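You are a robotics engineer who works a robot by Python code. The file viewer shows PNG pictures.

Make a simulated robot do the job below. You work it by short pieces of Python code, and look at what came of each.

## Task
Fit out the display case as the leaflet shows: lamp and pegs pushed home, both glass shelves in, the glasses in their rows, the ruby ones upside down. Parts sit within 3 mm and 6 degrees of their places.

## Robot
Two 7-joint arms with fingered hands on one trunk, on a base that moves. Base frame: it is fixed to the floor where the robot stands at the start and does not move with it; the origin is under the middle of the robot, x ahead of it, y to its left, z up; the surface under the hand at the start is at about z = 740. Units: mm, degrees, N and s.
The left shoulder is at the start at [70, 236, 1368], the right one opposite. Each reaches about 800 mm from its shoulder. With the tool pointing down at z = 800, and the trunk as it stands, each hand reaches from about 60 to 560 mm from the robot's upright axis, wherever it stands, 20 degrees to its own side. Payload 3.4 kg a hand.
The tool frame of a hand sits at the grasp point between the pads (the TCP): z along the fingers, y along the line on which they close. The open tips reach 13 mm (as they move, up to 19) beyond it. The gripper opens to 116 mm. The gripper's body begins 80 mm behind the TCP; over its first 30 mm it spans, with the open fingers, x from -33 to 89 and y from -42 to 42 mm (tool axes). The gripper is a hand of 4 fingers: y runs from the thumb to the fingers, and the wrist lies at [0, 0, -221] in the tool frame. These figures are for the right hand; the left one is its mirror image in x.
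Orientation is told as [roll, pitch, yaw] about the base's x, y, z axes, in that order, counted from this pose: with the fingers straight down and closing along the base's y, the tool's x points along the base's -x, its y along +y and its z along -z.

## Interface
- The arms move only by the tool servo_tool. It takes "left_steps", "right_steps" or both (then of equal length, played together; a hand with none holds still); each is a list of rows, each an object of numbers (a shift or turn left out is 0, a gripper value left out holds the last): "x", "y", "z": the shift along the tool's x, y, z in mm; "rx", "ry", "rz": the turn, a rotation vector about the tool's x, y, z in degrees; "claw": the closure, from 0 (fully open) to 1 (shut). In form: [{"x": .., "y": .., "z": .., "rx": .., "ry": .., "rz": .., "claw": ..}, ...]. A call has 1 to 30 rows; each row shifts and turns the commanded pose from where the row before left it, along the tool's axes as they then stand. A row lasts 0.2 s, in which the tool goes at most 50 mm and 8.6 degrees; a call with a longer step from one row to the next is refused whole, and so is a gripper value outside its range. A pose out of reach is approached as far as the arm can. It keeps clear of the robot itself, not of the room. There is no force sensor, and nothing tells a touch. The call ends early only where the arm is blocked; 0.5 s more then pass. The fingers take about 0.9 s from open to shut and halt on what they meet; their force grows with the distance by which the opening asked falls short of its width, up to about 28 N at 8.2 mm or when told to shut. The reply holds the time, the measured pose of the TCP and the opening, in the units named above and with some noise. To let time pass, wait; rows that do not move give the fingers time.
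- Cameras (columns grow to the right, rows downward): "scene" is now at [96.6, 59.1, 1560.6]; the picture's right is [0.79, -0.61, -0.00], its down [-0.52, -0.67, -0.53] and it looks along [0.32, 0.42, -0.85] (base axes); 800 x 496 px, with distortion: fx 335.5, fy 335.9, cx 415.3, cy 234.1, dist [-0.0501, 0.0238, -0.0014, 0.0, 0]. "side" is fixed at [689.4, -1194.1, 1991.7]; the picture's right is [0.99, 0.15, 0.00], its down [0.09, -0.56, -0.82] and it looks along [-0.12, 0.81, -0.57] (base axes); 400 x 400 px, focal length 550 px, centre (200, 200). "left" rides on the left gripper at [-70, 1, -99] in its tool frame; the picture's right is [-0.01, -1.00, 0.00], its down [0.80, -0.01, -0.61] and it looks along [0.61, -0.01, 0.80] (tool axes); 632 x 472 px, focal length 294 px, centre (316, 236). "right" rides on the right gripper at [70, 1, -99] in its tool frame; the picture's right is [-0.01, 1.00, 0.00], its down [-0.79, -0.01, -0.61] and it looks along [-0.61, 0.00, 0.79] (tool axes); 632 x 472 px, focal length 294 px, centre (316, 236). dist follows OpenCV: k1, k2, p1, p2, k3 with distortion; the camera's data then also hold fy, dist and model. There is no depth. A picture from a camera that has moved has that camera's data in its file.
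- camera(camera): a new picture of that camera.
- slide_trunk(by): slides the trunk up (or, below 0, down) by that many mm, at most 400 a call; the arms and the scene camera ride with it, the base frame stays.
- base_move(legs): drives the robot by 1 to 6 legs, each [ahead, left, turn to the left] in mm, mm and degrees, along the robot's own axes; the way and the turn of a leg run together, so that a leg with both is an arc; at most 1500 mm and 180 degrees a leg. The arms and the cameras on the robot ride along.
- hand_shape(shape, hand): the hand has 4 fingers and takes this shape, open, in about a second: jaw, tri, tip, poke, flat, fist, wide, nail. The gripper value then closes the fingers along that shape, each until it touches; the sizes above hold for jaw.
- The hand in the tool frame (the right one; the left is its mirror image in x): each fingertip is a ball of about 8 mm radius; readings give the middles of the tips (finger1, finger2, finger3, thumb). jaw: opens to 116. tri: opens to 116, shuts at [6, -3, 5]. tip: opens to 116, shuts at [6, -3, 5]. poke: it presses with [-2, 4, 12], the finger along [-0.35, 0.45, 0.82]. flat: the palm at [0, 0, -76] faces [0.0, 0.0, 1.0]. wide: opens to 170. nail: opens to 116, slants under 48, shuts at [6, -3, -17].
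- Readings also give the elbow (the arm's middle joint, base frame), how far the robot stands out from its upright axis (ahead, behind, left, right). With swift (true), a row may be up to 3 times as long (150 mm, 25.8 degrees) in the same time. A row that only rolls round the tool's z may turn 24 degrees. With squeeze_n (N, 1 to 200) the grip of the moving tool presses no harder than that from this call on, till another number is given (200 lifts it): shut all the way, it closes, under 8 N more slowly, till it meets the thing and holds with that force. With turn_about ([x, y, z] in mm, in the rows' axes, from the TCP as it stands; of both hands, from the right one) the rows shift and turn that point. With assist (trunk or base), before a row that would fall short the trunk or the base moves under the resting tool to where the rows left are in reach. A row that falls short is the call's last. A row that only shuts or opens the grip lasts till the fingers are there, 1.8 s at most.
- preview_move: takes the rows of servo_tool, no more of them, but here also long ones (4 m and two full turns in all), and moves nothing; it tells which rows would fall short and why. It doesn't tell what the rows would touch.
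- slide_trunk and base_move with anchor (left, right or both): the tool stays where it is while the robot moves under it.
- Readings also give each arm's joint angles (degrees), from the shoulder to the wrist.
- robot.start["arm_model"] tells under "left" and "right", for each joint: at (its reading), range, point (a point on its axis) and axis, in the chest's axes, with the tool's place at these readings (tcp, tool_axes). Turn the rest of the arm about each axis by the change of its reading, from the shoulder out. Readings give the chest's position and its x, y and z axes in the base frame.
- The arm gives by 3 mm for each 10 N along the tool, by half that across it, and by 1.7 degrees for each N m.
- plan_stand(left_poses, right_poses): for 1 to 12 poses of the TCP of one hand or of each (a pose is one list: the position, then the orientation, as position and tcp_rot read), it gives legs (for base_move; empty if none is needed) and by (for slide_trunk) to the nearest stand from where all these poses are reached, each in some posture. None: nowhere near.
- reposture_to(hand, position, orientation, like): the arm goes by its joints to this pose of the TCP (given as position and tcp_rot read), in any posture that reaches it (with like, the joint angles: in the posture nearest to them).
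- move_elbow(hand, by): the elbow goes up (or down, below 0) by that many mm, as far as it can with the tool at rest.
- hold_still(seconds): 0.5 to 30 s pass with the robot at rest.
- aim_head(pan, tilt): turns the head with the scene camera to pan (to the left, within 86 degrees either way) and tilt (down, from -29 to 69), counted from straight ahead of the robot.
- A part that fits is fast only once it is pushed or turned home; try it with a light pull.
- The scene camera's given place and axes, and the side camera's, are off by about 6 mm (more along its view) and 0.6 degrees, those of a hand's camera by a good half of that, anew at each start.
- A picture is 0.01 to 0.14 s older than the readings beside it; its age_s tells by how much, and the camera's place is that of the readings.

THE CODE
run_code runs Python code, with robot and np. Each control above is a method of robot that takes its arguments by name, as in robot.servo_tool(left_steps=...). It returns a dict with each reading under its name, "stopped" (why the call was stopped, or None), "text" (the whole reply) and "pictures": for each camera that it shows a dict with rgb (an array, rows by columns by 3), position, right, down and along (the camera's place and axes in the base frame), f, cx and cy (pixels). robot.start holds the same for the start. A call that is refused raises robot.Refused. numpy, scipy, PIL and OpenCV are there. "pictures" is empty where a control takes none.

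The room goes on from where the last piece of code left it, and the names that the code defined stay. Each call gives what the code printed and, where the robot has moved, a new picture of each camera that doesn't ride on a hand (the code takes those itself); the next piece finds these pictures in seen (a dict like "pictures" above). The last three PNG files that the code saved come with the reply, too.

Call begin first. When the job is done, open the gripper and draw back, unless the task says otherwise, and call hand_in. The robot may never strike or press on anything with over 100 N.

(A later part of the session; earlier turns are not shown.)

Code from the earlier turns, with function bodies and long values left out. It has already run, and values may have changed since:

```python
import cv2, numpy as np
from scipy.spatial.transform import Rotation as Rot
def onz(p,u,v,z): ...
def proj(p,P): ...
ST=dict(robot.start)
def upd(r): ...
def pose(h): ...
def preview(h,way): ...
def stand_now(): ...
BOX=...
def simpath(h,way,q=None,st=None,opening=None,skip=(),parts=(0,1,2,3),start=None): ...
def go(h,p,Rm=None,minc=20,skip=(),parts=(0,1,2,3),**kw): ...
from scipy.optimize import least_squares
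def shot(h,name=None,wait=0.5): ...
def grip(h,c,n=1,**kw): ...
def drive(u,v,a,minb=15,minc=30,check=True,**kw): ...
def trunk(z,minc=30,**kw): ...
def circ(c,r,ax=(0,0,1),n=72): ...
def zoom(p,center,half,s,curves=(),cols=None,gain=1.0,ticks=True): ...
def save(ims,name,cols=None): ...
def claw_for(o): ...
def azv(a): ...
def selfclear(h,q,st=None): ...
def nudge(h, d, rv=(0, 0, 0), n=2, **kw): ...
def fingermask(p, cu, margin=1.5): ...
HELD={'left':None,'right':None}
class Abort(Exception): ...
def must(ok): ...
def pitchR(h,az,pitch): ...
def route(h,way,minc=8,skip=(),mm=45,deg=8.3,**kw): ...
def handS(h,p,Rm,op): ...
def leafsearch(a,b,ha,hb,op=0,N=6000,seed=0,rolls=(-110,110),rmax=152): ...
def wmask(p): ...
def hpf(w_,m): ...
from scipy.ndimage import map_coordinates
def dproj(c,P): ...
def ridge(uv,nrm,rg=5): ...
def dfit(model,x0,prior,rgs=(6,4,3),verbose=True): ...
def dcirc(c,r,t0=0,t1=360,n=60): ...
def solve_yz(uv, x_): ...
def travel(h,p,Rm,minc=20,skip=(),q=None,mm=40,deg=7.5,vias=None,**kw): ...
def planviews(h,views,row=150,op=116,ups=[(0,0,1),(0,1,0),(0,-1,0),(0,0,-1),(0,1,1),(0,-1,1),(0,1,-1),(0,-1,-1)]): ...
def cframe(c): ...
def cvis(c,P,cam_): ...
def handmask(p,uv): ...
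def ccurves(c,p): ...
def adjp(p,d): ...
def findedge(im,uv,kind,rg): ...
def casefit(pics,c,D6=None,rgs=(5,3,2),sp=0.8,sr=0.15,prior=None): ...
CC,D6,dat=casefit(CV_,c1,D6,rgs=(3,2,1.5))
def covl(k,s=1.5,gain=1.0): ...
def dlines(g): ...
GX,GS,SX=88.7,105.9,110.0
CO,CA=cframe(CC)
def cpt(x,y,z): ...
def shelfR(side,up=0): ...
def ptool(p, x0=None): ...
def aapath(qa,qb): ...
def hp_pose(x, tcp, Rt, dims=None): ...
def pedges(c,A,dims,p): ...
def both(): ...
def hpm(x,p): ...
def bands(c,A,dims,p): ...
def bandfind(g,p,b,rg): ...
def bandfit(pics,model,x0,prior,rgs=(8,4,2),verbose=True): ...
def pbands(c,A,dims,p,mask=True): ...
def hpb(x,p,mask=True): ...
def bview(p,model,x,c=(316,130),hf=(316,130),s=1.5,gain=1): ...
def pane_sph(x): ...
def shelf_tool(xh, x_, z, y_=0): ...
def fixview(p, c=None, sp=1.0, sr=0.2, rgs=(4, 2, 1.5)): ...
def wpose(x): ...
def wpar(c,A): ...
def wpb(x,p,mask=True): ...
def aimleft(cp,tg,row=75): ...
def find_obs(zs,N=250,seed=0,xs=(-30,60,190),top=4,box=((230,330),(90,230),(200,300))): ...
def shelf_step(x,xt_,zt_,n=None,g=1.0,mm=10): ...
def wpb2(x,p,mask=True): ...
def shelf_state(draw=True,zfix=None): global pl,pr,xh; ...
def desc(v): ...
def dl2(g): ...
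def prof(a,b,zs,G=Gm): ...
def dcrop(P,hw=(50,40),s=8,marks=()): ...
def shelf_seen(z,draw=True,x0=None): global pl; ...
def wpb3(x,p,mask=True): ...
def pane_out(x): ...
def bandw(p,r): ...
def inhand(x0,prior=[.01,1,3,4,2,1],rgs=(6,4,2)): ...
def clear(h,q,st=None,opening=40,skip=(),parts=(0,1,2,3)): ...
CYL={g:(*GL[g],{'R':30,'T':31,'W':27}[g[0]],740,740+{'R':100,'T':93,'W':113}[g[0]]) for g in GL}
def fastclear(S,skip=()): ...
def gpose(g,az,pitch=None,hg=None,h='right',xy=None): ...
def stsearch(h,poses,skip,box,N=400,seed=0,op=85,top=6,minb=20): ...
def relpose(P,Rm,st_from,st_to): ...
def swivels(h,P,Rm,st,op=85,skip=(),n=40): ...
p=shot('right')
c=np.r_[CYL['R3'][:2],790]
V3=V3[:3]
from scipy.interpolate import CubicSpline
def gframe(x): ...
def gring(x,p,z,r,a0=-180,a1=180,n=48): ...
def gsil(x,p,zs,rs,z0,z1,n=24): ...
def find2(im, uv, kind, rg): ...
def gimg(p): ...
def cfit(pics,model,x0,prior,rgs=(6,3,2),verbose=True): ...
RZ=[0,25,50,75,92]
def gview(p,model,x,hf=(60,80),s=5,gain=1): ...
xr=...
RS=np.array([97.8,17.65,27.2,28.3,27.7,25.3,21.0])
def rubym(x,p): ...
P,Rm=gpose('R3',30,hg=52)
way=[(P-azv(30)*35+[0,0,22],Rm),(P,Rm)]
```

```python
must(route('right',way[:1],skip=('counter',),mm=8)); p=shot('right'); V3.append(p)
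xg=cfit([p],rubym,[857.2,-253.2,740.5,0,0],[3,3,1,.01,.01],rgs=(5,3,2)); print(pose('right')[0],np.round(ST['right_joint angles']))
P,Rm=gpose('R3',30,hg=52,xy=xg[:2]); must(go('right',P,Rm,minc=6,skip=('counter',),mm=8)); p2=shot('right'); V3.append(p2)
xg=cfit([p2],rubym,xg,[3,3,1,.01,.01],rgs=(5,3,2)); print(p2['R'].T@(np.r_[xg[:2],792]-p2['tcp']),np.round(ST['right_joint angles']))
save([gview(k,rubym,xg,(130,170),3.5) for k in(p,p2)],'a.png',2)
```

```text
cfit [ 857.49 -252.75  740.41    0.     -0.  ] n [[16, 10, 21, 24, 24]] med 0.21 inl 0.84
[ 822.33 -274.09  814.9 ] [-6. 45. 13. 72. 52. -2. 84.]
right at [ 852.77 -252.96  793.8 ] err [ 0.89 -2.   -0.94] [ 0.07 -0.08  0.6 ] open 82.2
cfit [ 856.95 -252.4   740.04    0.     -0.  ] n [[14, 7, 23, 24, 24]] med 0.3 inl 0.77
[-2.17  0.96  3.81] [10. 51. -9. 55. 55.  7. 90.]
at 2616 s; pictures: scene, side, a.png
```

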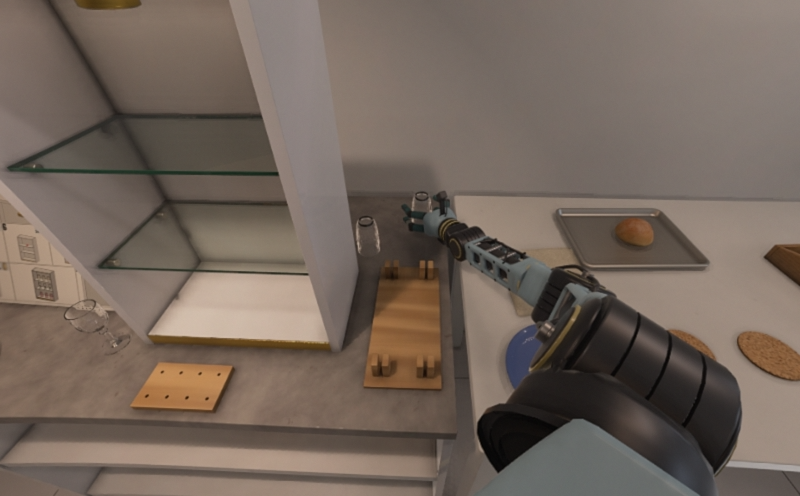

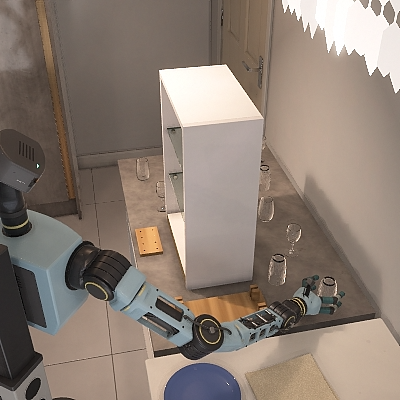

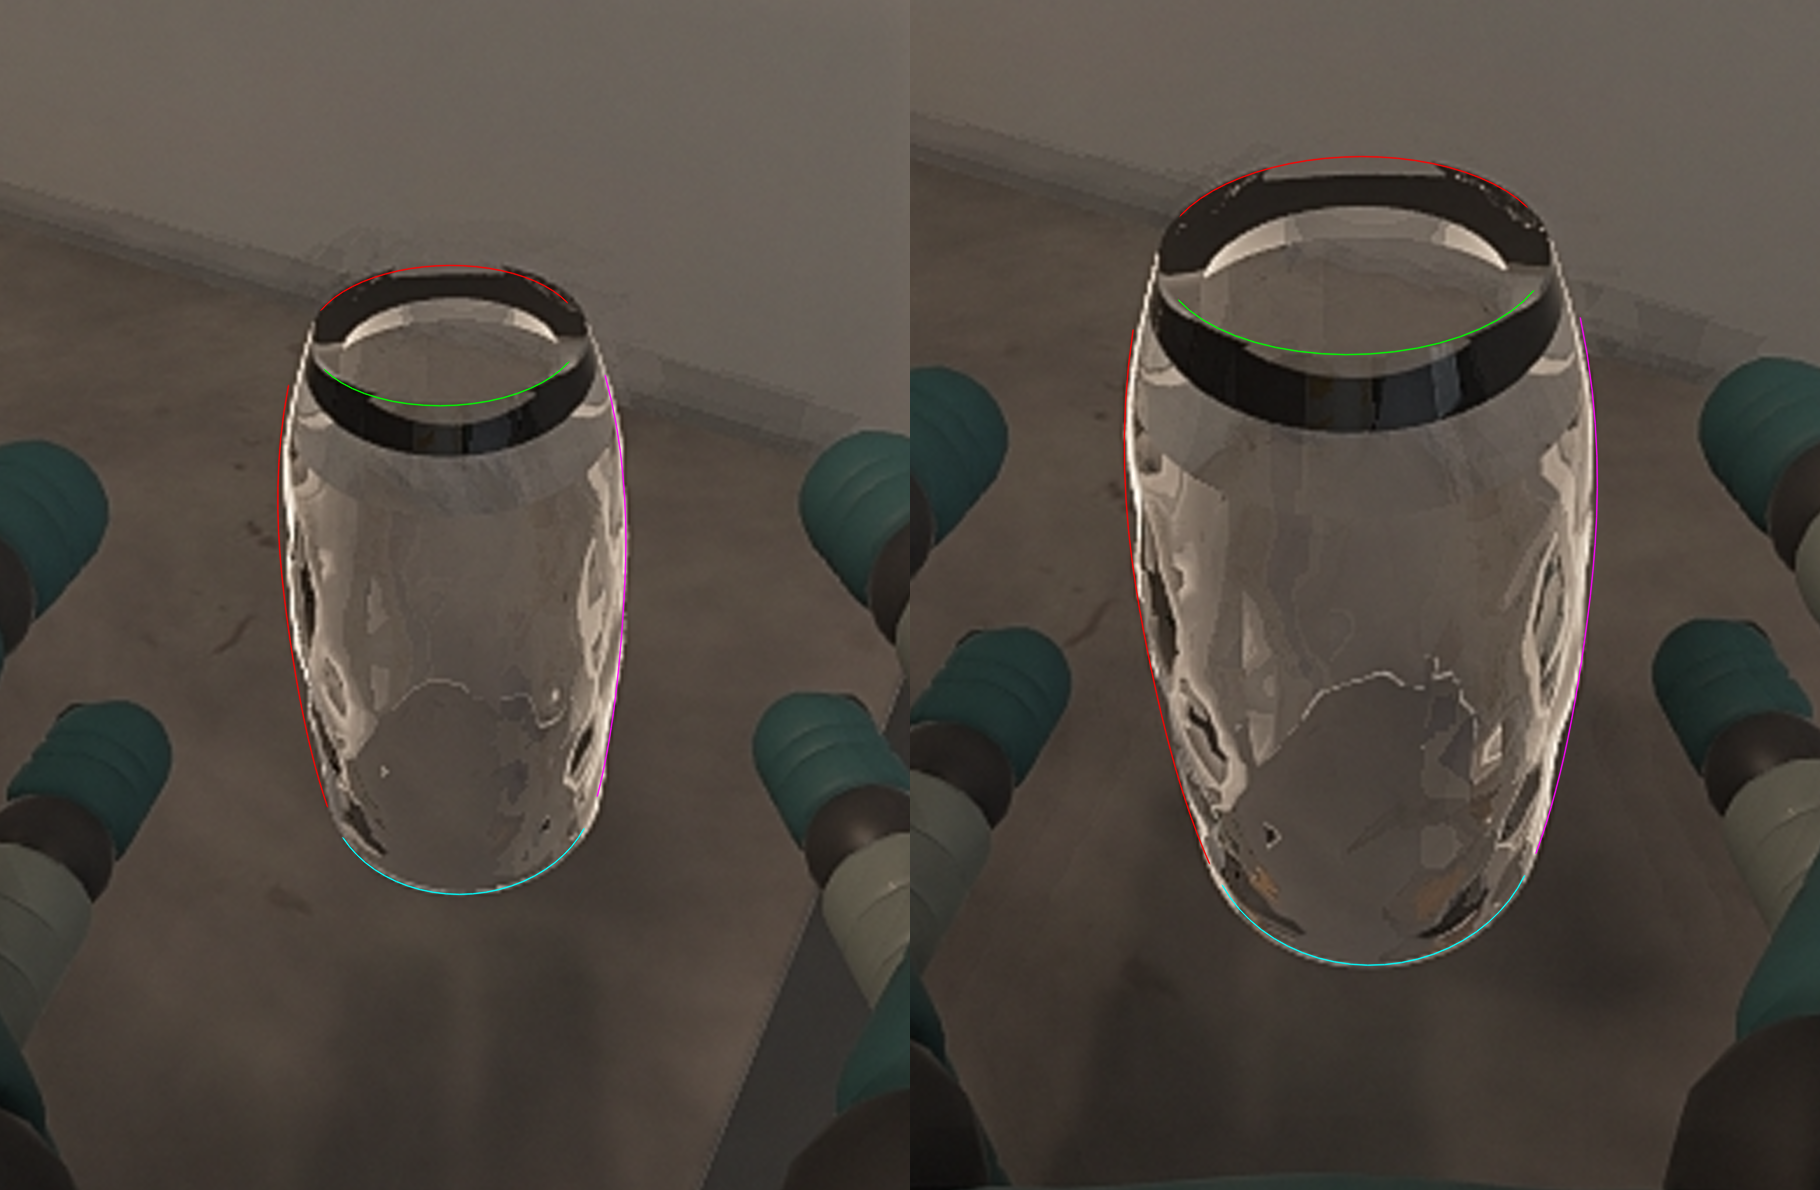

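```python
nudge('right',p2['R']@[-1,0.9,-0.5])
grip('right',claw_for(64),2,squeeze_n=7); grip('right',1,3,squeeze_n=7); print(ST['right_opening'],ST['right_fingertips'])
p=shot('right'); xg1=cfit([p],rubym,xg,[3,3,1,2,2],rgs=(5,3,2))
def g2hand(x,p):
    o,A=gframe(x); return p['R'].T@(o-p['tcp']),p['R'].T@A[:,2]
def hand2g(gh,tcp,Rt):
    o=tcp+Rt@gh[0]; a=Rt@gh[1]; return np.r_[o,np.degrees(-a[1]),np.degrees(a[0])]
def gtrack(model,prior=(2,2,2,2,2),fix=False,rgs=(5,3,2),verbose=True):
    global GH
    p=shot('right'); p=fixview(p) if fix else p
    x=cfit([p],model,hand2g(GH,p['tcp'],p['R']),prior,rgs=rgs,verbose=verbose); GH=g2hand(x,p)
    if verbose: print('  in hand',GH[0],np.round(GH[1],3),'open',ST['right_opening'])
    return x,p
GH=g2hand(xg1,p); print(GH)
nudge('right',[0,0,10],n=4); x,p2=gtrack(rubym)
save([gview(p,rubym,xg1,(130,170),3.5),gview(p2,rubym,x,(130,170),3.5)],'a.png',2)
```

```text
46.9 [[18.6, 28.4, 5.3], [-19.0, 32.9, 4.5], [-18.6, -32.3, 4.0], [18.6, -31.1, 4.9]]
cfit [ 858.59 -252.35  739.82    0.44   -0.61] n [[20, 15, 24, 16, 18]] med 0.34 inl 0.75
(array([-53.53,  -0.45,  14.75]), array([ 0.98,  0.  , -0.21]))
cfit [ 857.96 -252.48  748.12    0.67   -0.4 ] n [[20, 20, 24, 16, 18]] med 0.45 inl 0.7
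  in hand [-53.75  -0.66  15.12] [ 0.98  0.01 -0.2 ] open 47.0
at 2622 s; pictures: scene, side, a.png
```

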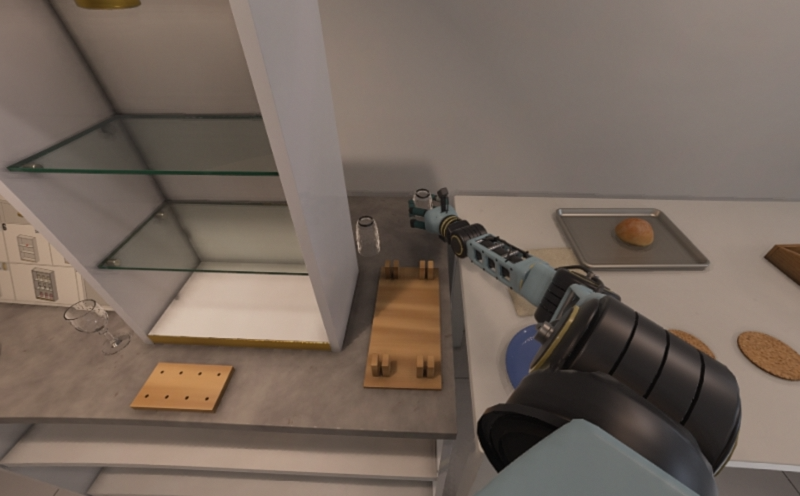

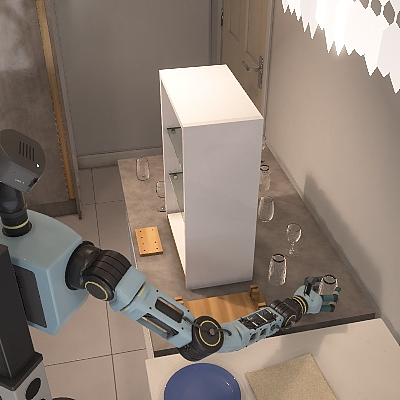

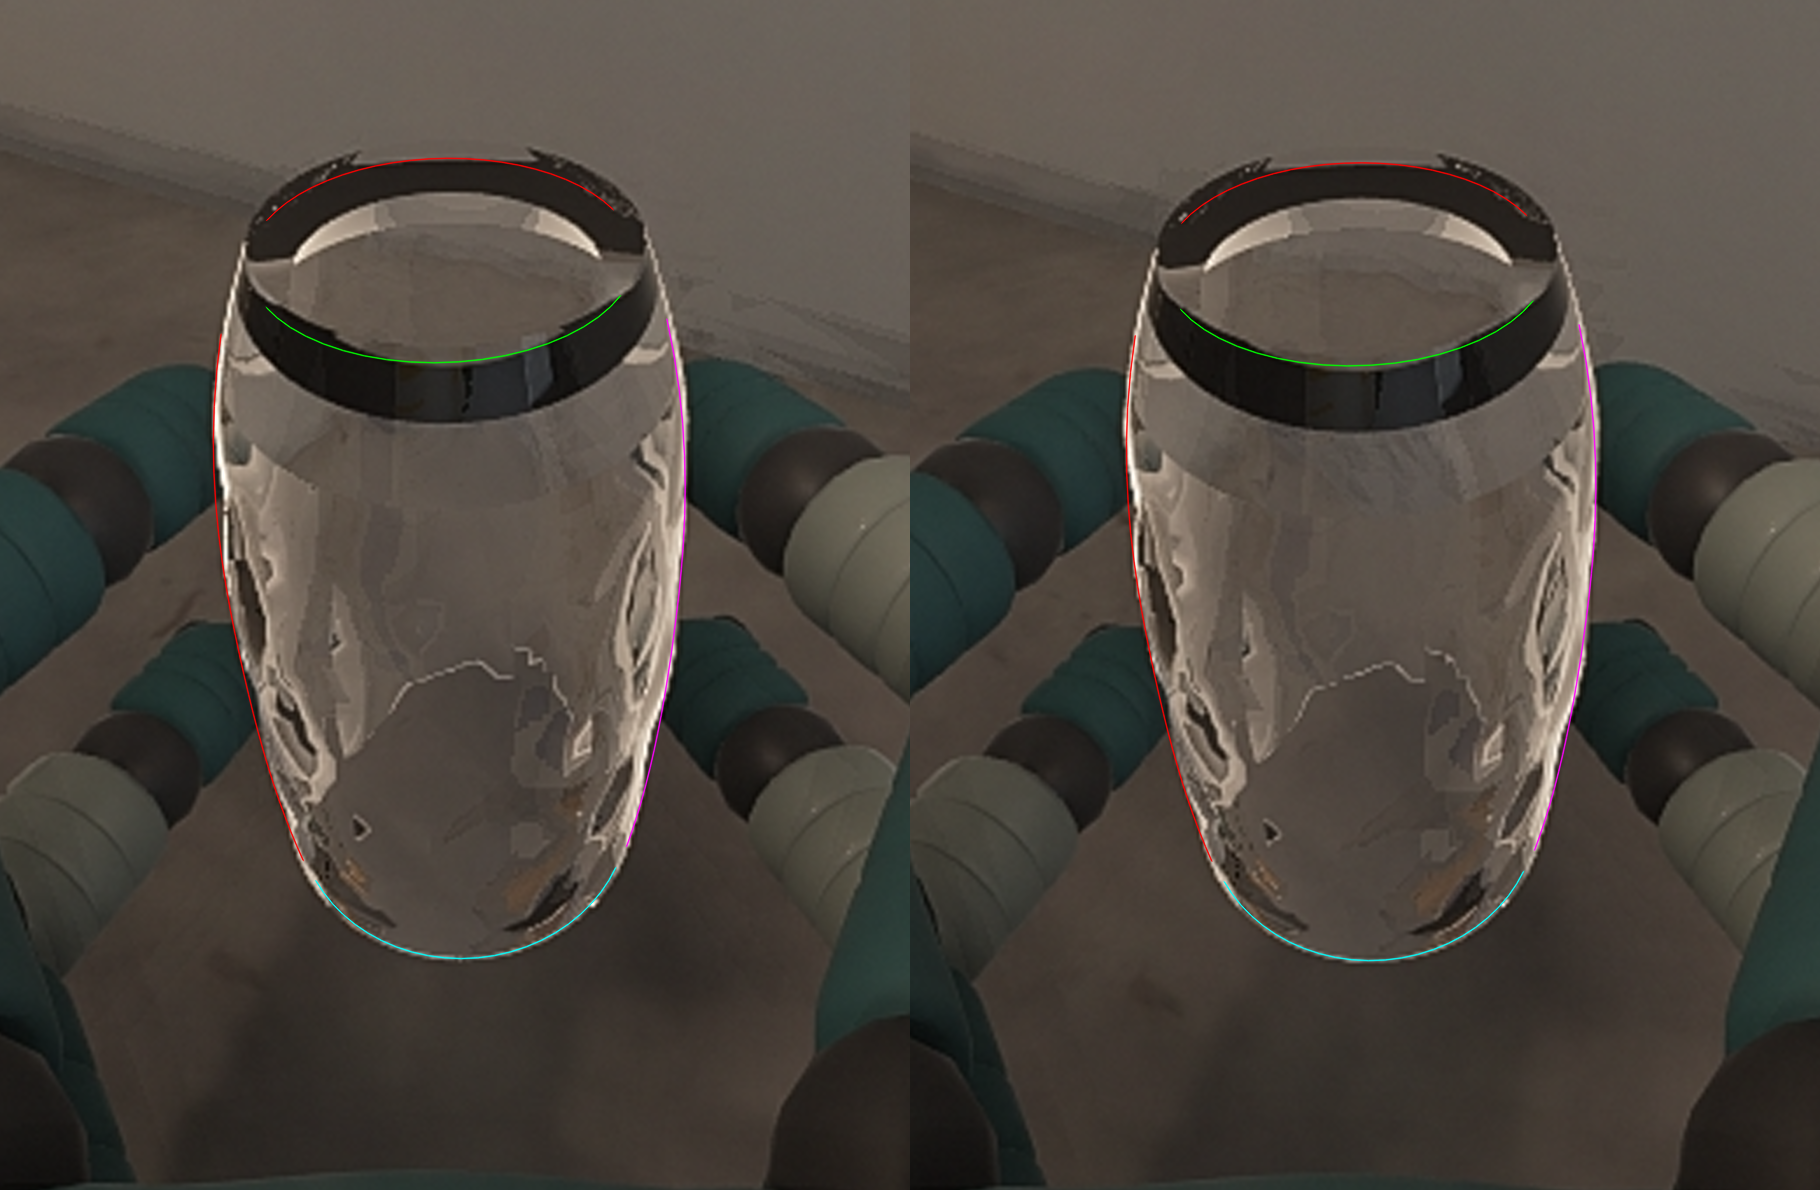

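```python
def rubym(x,p):
    s=x[5:] if len(x)>5 else RS; H,rt=s[:2]; rs=s[2:7]; T=lambda n:np.ones(n,bool)
    L=[(gring(x,p,H,rt,a,b,12),'+',T(12),1) for a,b in((100,148),(212,260))]+[(gring(x,p,H,rt,a,b,8),'-',T(8),0.6) for a,b in((-68,-40),(40,68))]+[(gring(x,p,0.3,rs[0]-0.3,-60,60,24),'r',T(24),0.7)]
    return L+[(P,'o',m,0.6) for P,m in gsil(x,p,RZ,rs,4,90)]
xr=cfit(V3[1:],rubym,np.r_[857.2,-253,740,0,0,RS],[5,5,.5,.01,.01,3,2,3,3,3,3,3],rgs=(5,3,2,2)); RS=xr[5:].copy()
x1=cfit([p],rubym,np.r_[xr[:3],0,0],[2,2,1,2,2],rgs=(5,3,2)); GH=g2hand(x1,p)
x,p2=gtrack(rubym); upd(robot.hold_still(seconds=5)); x,p3=gtrack(rubym)
save([gview(p3,rubym,x,(130,170),3.5),np.clip(np.abs(zoom(p3,(316,180),(130,170),3.5,ticks=False).astype(float)-zoom(p2,(316,180),(130,170),3.5,ticks=False))*3,0,255).astype(np.uint8)],'a.png',2)
```

```text
cfit [ 856.91 -253.14  741.87    0.      0.     96.44   17.99   27.36   28.02   27.58   25.17   20.64] n [[11, 11, 8, 8, 24, 24, 24], [12, 12, 8, 8, 21, 24, 24], [12, 12, 4, 3, 22, 24, 24], [12, 12, 8, 8, 21, 24, 24], [4, 12, 3, 7, 21, 15, 24]] med 0.3 inl 0.82
cfit [ 857.61 -252.86  743.03    0.55   -0.19] n [[12, 12, 8, 8, 24, 17, 19]] med 0.24 inl 0.83
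cfit [ 857.11 -253.16  751.49    0.77   -0.51] n [[12, 12, 8, 8, 24, 17, 20]] med 0.19 inl 0.88
  in hand [-50.7   -0.49  13.43] [ 0.98  0.01 -0.21] open 47.0
cfit [ 857.12 -253.21  751.48    0.78   -0.53] n [[12, 12, 8, 8, 24, 17, 20]] med 0.19 inl 0.91
  in hand [-50.71  -0.48  13.46] [ 0.98  0.01 -0.21] open 47.0
at 2628 s; pictures: scene, side, a.png
```

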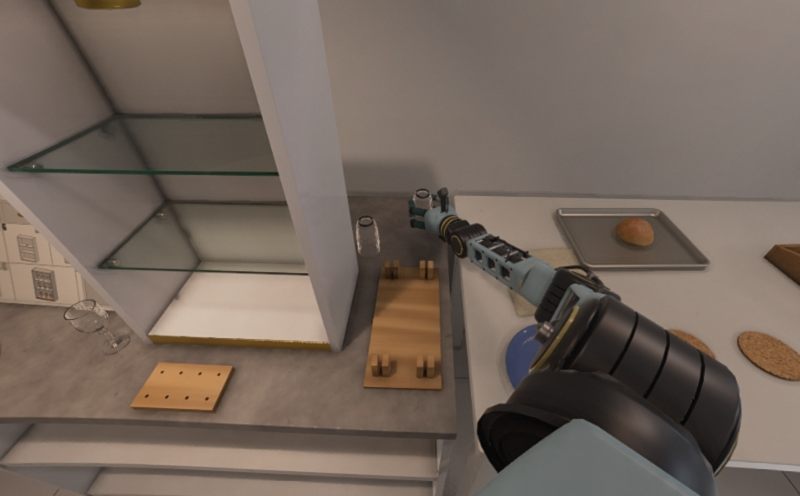

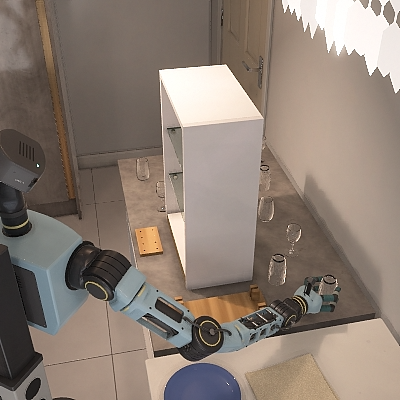

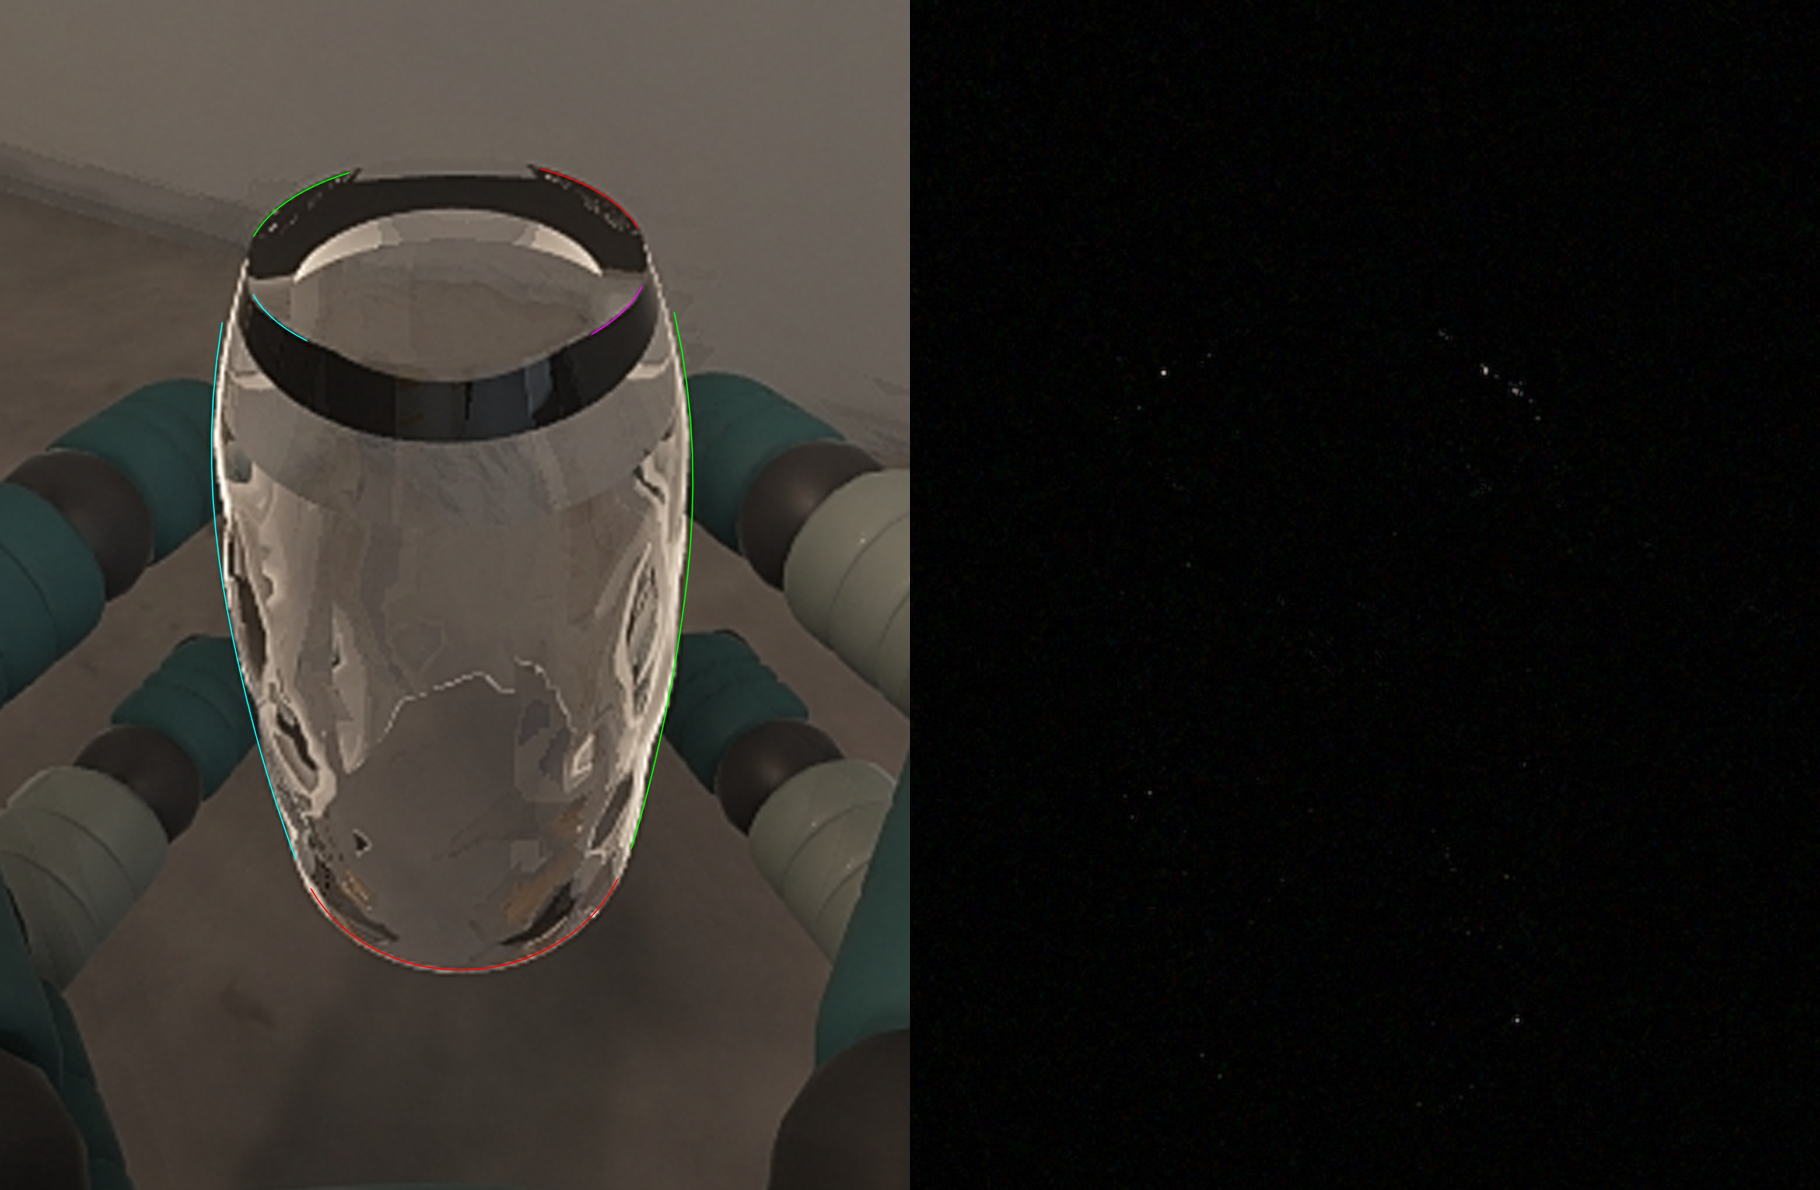

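```python
def gspheres(gh,H=98,r=29): return np.array([(*(gh[0]+gh[1]*z),r) for z in np.linspace(r-2,H-r+3,3)])
CYL.pop('R3'); HELD['right']=gspheres(GH)
def lift(z): 
    r=upd(robot.slide_trunk(by=float(z-ST['chest position'][2]))); print('chest',ST['chest position'][2],ST['stopped'])
lift(1295)
must(drive(-400,-310,52,minb=10)); x,p=gtrack(rubym)
BOX['case_f']=((445,-107,735),(665,296,770.3)); BOX['shelf1']=((456,-86,943.5),(647,275,949.8)); BOX['shelf2']=((456,-86,1123.3),(647,275,1129.8))
LEV={'R':770.0,'W':949.6,'T':1129.7}
def cpose(kind,y,yaw,pitch=None,hg=None,dx=0,dz=0):
    pitch={'R':11,'T':11,'W':2}[kind] if pitch is None else pitch; hg={'R':53,'T':50,'W':82}[kind] if hg is None else hg
    Rm=pitchR('right',CC[2]+yaw,pitch); return cpt(GX,y,LEV[kind]+hg+dz)+azv(CC[2]+yaw)*dx-Rm[:,2]*4.5,Rm
CYL['tmp']=(*cpt(GX,0,0)[:2],29,770,868)
for y in(-GS,GS):
  for yaw in(0,5,10,15):
    print(y,yaw,[fastclear(handS('right',*cpose('R',y,yaw*np.sign(y),dx=dx,dz=dz),70)) for dx,dz in((0,0),(0,7),(-40,7))])
CYL.pop('tmp')
```

```text
chest 1293.4 None
base [-394.23 -313.92   51.9 ]
cfit [ 483.6  -259.88  929.74    1.04   -0.78] n [[12, 12, 8, 8, 8, 16, 18]] med 0.25 inl 0.84
  in hand [-50.77  -0.76  13.83] [ 0.98  0.01 -0.21] open 47.0
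-105.9 0 [(8.0, 'case_r', -1), (7.1, 'shelf1', -1), (7.8, 'case_r', -1)]
-105.9 5 [(11.9, 'shelf1', -1), (6.8, 'shelf1', -1), (15.5, 'case_r', -1)]
-105.9 10 [(11.2, 'shelf1', -1), (6.0, 'shelf1', -1), (23.5, 'case_r', -1)]
-105.9 15 [(8.8, 'tmp', -1), (4.8, 'shelf1', -1), (22.4, 'tmp', -1)]
105.9 0 [(8.7, 'case_l', -1), (8.0, 'shelf1', -1), (8.9, 'case_l', -1)]
105.9 5 [(12.6, 'shelf1', -1), (7.7, 'shelf1', -1), (16.6, 'case_l', -1)]
105.9 10 [(11.8, 'shelf1', -1), (6.8, 'shelf1', -1), (24.8, 'case_l', -1)]
105.9 15 [(8.8, 'tmp', -1), (5.4, 'shelf1', -1), (22.4, 'tmp', -1)]
at 2634 s; pictures: scene, side
```

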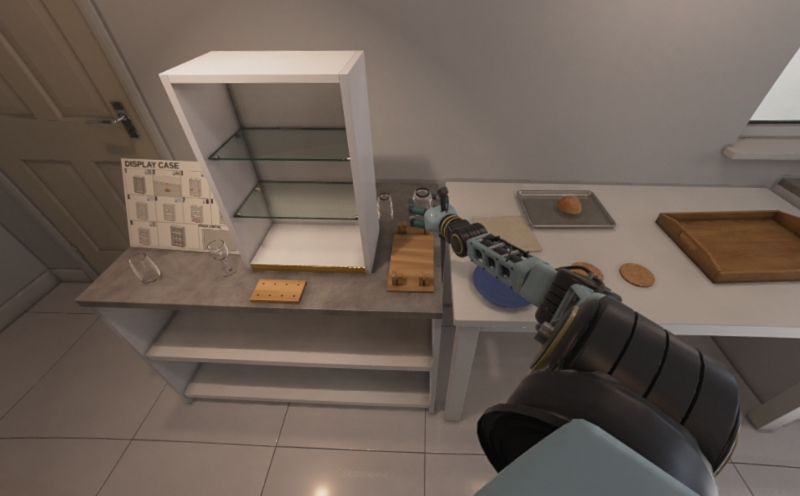

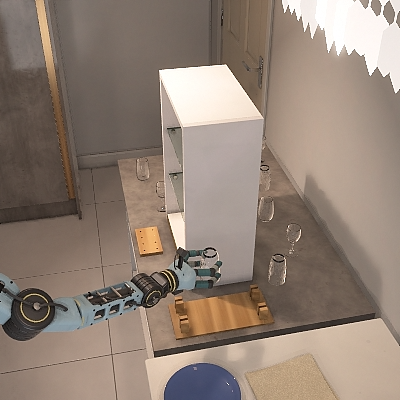

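```python
def ins_stand(kind,y):
    v=cpt(GX,y,0)[1]; return {'R':(-80,v+165,0,1293),'W':(-120,v+165,0,1433),'T':(-235,v+165,0,1433)}[kind]
y_=-GS; yaw=-6; stI=ins_stand('R',y_)
Pp,Rp=cpose('R',y_,yaw,dx=-180,dz=25); Pf,Rf=cpose('R',y_,yaw)
must(drive(-420,-314,0)); s=stand_now(); P1,R1_=relpose(Pp,Rp,stI,s)
ok,c,q,m_=simpath('right',[(P1,R1_)]); print(ok,c,np.round(q),m_,selfclear('right',q))
print(simpath('right',[(Pf,Rf)],q=q,st=stI,start=(Pp,Rp),skip=('case_f',)))
```

```text
base [-425.56 -308.8     0.4 ]
True (182.8, 'table', 3) [-31. -14.  -7.  92.  22.  20.  55.] 8.75717381552053 -13.802970750275009
(True, (11.8, 'shelf1', 2), array([  8.84, -11.81,   1.22,  52.51,  24.19,  20.72,  56.58]), 8.008077645092149)
at 2637 s; pictures: scene, side
```

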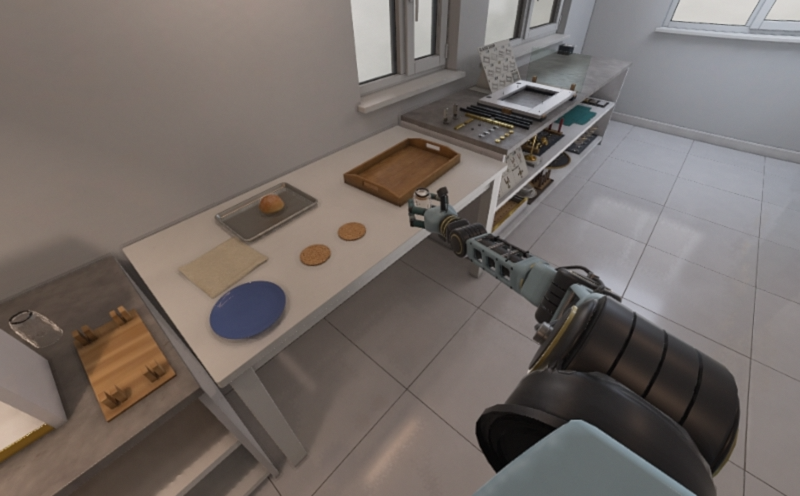

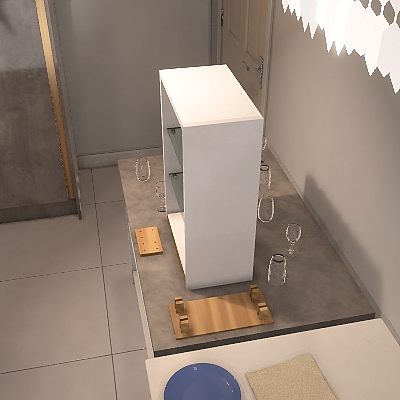

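```python
def ins_stand(kind,y,yaw=0):
    v=cpt(GX,y,0)[1]-221*np.sin(np.radians(yaw))+305; return {'R':(-80,v,0,1293),'W':(-120,v,0,1433),'T':(-230,v,0,1433)}[kind]
stI=ins_stand('R',y_,yaw); P1,R1_=relpose(Pp,Rp,stI,s)
ok,c,q,m_=simpath('right',[(P1,R1_)]); print(stI,ok,c,np.round(q),m_,selfclear('right',q))
print(simpath('right',[(Pf,Rf)],q=q,st=stI,start=(Pp,Rp),skip=('case_f',)))
must(route('right',[(P1,R1_)],mm=25,deg=4)); print(np.round(ST['right_joint angles']))
upd(robot.aim_head(pan=-25,tilt=55))
must(drive(-300,stI[1],0)); must(drive(stI[0],stI[1],0,minc=20))
x,p=gtrack(rubym,fix=True); print(p['fix'],CA.T@(x[:3]-CO))
save([zoom(p,(316,236),(316,236),2.5,[c[0] for c in rubym(x,p)],ticks=False)],'a.png')
```

```text
(-80, np.float64(316.99772039406355), 0, 1293) True (182.6, 'table', 3) [-32.  12.  -1.  96.  38.  17.  65.] 34.07899275213515 100.14121058616917
(True, (11.8, 'shelf1', 2), array([  8.58,  14.63, -11.37,  54.55,  38.16,  18.29,  72.06]), 34.888752110340235)
[-32.  11.  -1.  96.  38.  17.  64.]
base [-292.54  325.47   -0.5 ]
base [-78.64 321.62  -0.1 ]
cfit [353.27  15.8  795.65   0.39  -2.28] n [[12, 12, 8, 8, 15, 17, 17]] med 0.22 inl 0.84
  in hand [-50.99  -0.98  15.02] [ 0.97  0.01 -0.23] open 46.7
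(array([-0.99,  0.22, -0.2 , -0.  ,  0.06, -0.12]), 178, 0.23476647741502354) [-91.   -77.96 795.65]
at 2651 s; pictures: scene, side, a.png
```

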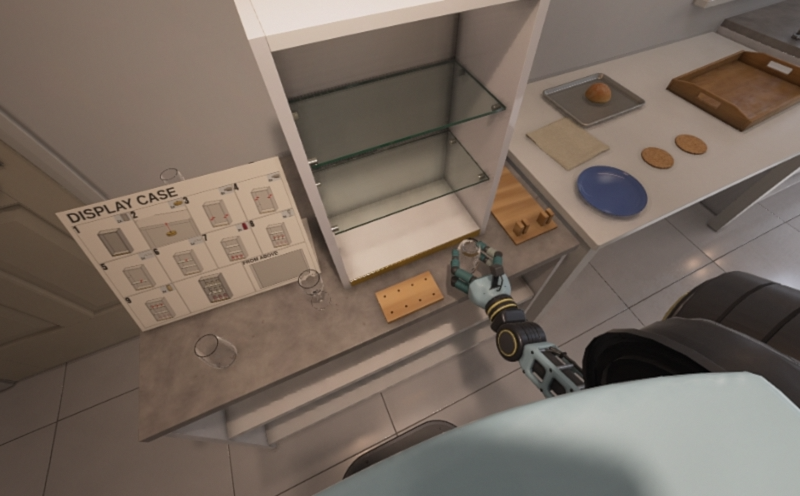

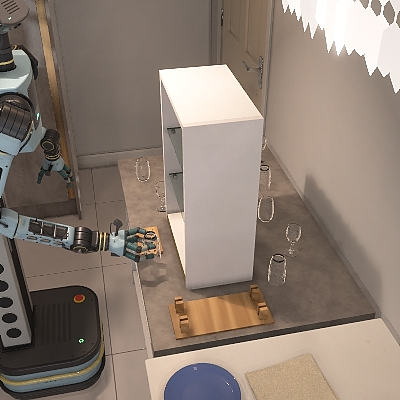

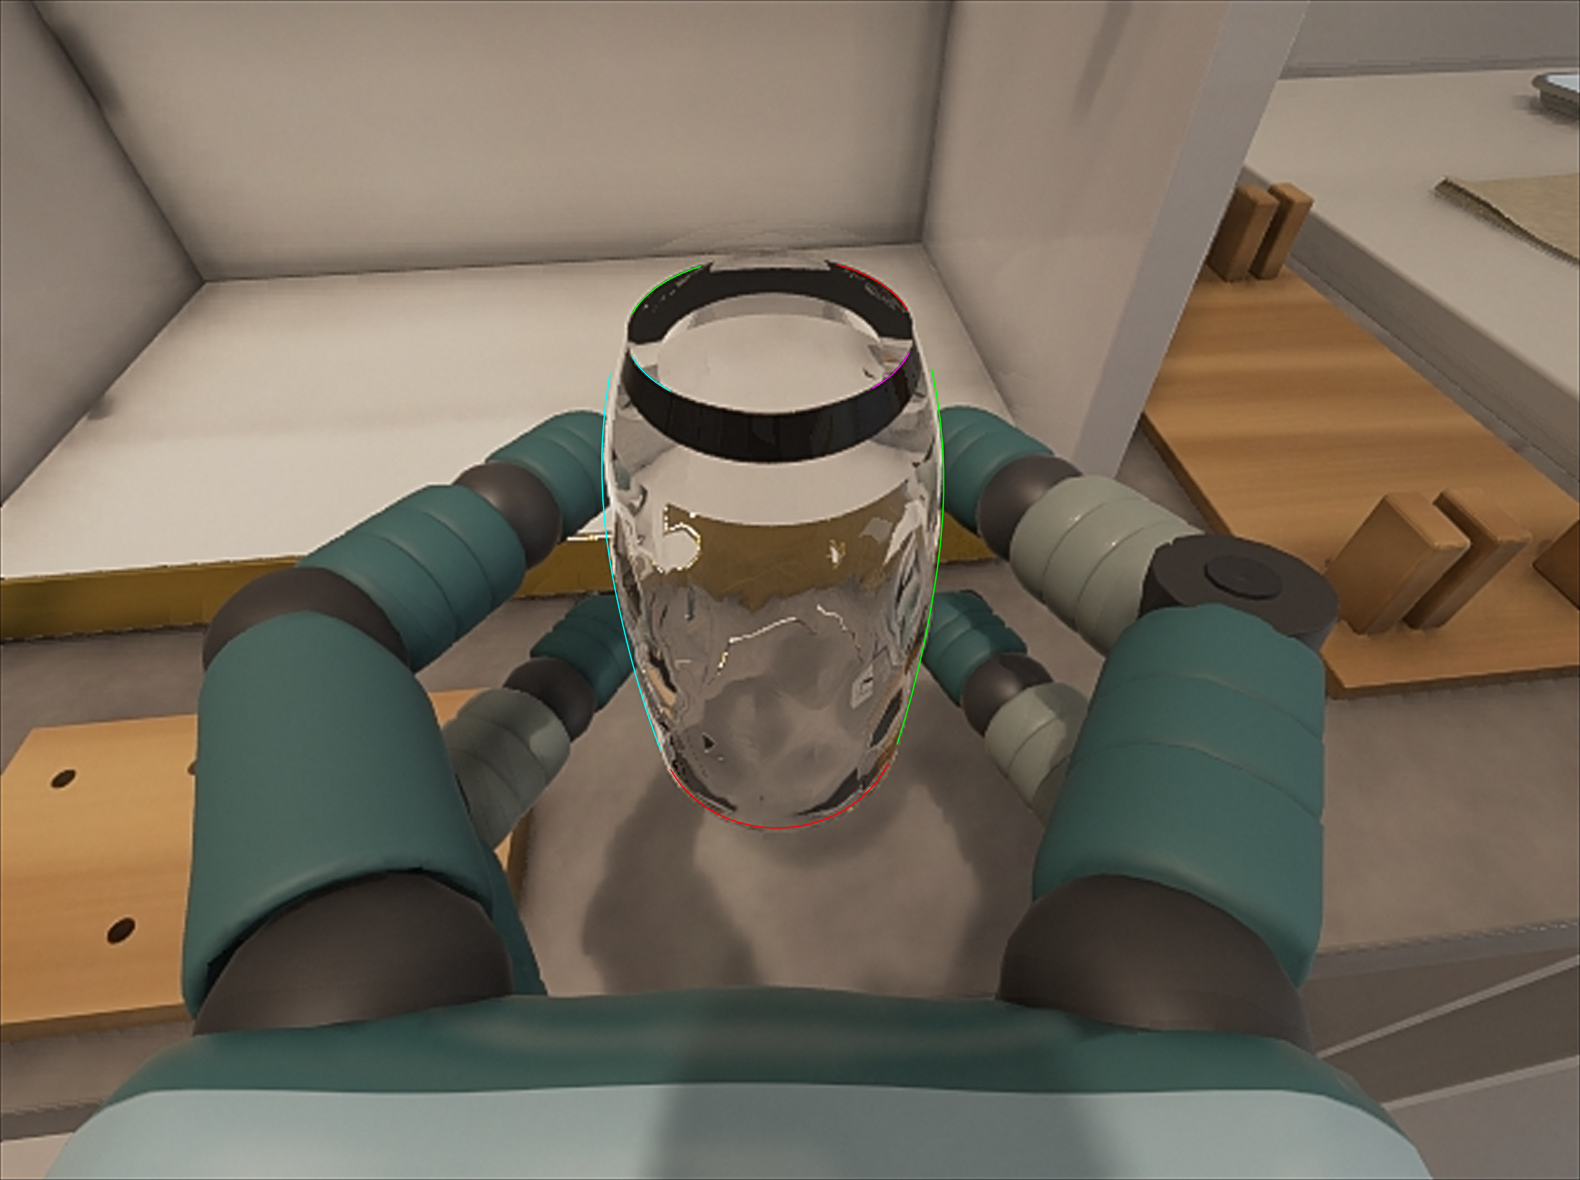

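```python
def occl(p):
    S=[(c[0],c[1],z,c[2]+1) for c in CYL.values() for z in np.linspace(c[3]+15,c[4]-15,4)]
    if HELD['right'] is not None: S+=[(*(p['tcp']+p['R']@k[:3]),k[3]+2) for k in HELD['right']]+[(*(p['tcp']+p['R']@(GH[0]+GH[1]*z)),24) for z in(5,92)]
    return np.array(S) if S else None
def gtrack(model,prior=(2,2,2,2,2),fix=False,rgs=(5,3,2),verbose=True):
    global GH
    p=shot('right')
    if fix: p['other']=occl(p); p=fixview(p)
    x=cfit([p],model,hand2g(GH,p['tcp'],p['R']),prior,rgs=rgs,verbose=False); GH=g2hand(x,p)
    if verbose: print('glass',(CA.T@(x[:3]-CO) if fix else x[:3]),'tilt',x[3:5],'q',np.round(cfit.q,2),'| hand',GH[0],np.round(GH[1],3),ST['right_opening'],'| fix',p.get('fix') and (np.round(p['fix'][0],1),p['fix'][1],round(p['fix'][2],2)))
    return x,p
def gmove(x,tgt,rv=(0,0,0),mm=10,minc=3,skip=()):
    p0,Ra=pose('right'); rv=np.array(rv,float); d=np.array(tgt)-x[:3]; d=d+np.cross(np.radians(rv),p0-x[:3])
    ok,c,q,m_=simpath('right',[(p0+d,Rot.from_rotvec(np.radians(rv)).as_matrix()@Ra)],skip=skip)
    if not ok or c[0]<minc: print('NOT MOVED',ok,c); raise Abort()
    nudge('right',d,rv,n=max(2,int(np.linalg.norm(d)/mm)+1)); return c
HELD['right']=gspheres(GH); ZO=3.0
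def gtarget(kind,y,dx=0,dz=0,yaw=0): return cpt(GX,y,LEV[kind]+ZO+dz)+azv(CC[2]+yaw)*dx
print(gmove(x,gtarget('R',y_,-140,14,yaw),rv=(-x[3],0.8,0))); x,p=gtrack(rubym,fix=True)
print(gmove(x,gtarget('R',y_,-45,10,yaw))); x,p=gtrack(rubym,fix=True)
print(gmove(x,gtarget('R',y_,0,5,yaw),skip=('case_f',))); x,p=gtrack(rubym,fix=True)
def fullview(p,model,x,s=2.5): return zoom(p,(316,200),(316,200),s,[c[0][c[2]] for c in model(x,p) if c[2].any()]+[cu[cvis(CC,cu,p['position'])&((cu-p['position'])@p['along']>30)] for cu,k,nm in ccurves(CC,p) if k!='p' and (cvis(CC,cu,p['position'])&((cu-p['position'])@p['along']>30)).sum()>2],ticks=False)
save([fullview(p,rubym,x)],'a.png')
```

```text
(37.8, 'case_f', 3)
glass [-49.3  -91.33 786.72] tilt [ 0.02 -1.68] q [ 0.87 89.  ] | hand [-51.02  -0.77  14.73] [ 0.97  0.01 -0.22] 46.7 | fix (array([ 0.2,  0.1, -0.3, -0. ,  0. , -0.1]), 83, 0.24)
(10.0, 'case_f', 3)
glass [ 42.72 -97.34 783.2 ] tilt [ 0.02 -1.74] q [ 0.79 81.  ] | hand [-51.08  -0.69  14.61] [ 0.97  0.01 -0.22] 46.7 | fix (array([-1.1,  2. ,  0.2,  0. , -0.2, -0. ]), 53, 0.27)
(6.8, 'shelf1', 2)
glass [  88.11 -109.88  777.43] tilt [-0.04 -1.51] q [ 0.87 79.  ] | hand [-51.08  -0.66  14.5 ] [ 0.97  0.01 -0.22] 46.7 | fix (array([-0. ,  0. , -0.1, -0. ,  0. ,  0. ]), 27, 0.25)
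at 2659 s; pictures: scene, side, a.png
```

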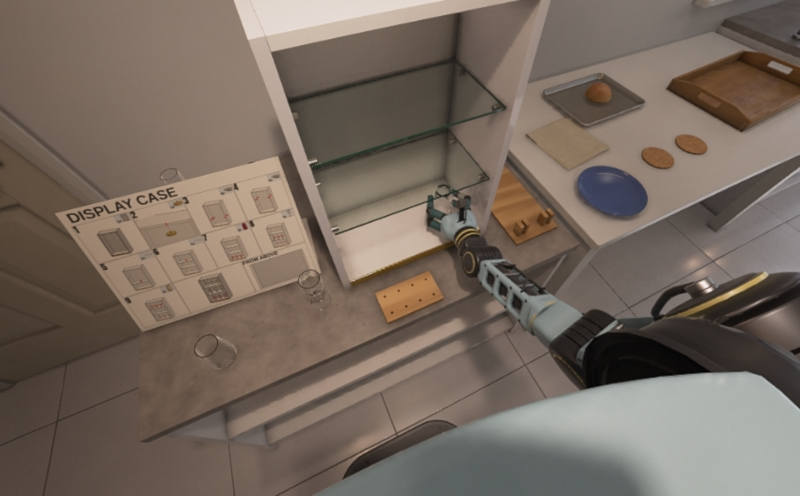

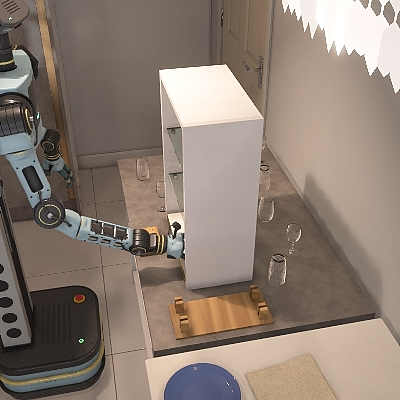

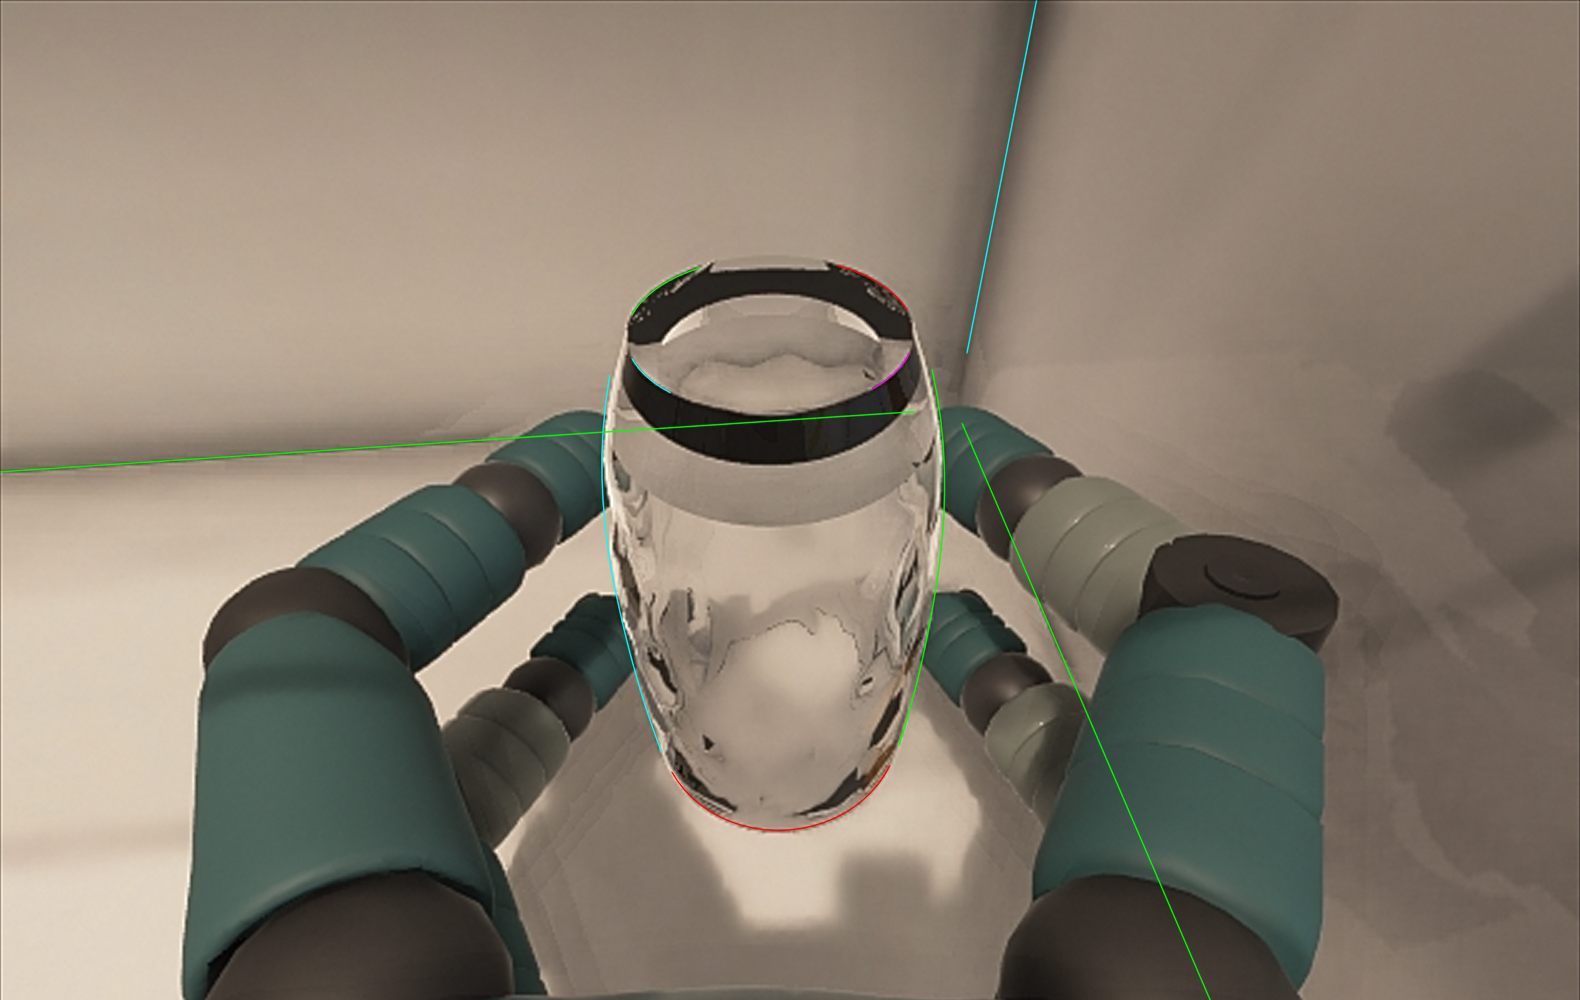

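```python
def gtrack(model,prior=(2,2,2,2,2),fix=False,rgs=(5,3,2),verbose=True,case=True):
    global GH
    p=shot('right')
    if fix: p['other']=occl(p); p=fixview(p)
    x=cfit([p],model,hand2g(GH,p['tcp'],p['R']),prior,rgs=rgs,verbose=False); GH=g2hand(x,p)
    if verbose: print('glass',(CA.T@(x[:3]-CO) if case else x[:3]),'tilt',x[3:5],'q',np.round(cfit.q,2),'| hand',GH[0],'%.1f'%np.degrees(np.arcsin(GH[1][2])),ST['right_opening'],'| fix',p.get('fix') and (np.round(p['fix'][0],1),p['fix'][1],round(p['fix'][2],2)))
    return x,p
SK=('case_f','shelf1','shelf2')
gmove(x,gtarget('R',y_,0,3.5),skip=SK); x,p=gtrack(rubym)
gmove(x,gtarget('R',y_,0,2),skip=SK); x,p=gtrack(rubym)
for k in range(3): nudge('right',[0,0,-1.5]); x,p=gtrack(rubym)
```

```text
glass [  89.52 -105.61  775.5 ] tilt [ 0.02 -1.57] q [ 0.84 81.  ] | hand [-51.1   -0.69  14.55] -12.9 46.7 | fix None
glass [  89.54 -105.67  775.49] tilt [ 0.04 -1.62] q [ 0.83 81.  ] | hand [-51.09  -0.73  14.65] -13.0 46.7 | fix None
glass [  89.64 -104.83  774.76] tilt [-0.03 -1.81] q [ 0.84 80.  ] | hand [-51.07  -0.75  15.15] -13.2 46.7 | fix None
glass [  93.37 -105.08  772.44] tilt [-0.13 -3.28] q [ 0.82 90.  ] | hand [-50.88  -0.87  18.43] -14.6 46.7 | fix None
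glass [  92.64 -104.56  772.14] tilt [ 0.06 -3.09] q [ 0.82 89.  ] | hand [-50.73  -1.02  18.31] -14.4 46.7 | fix None
at 2665 s; pictures: scene, side
```

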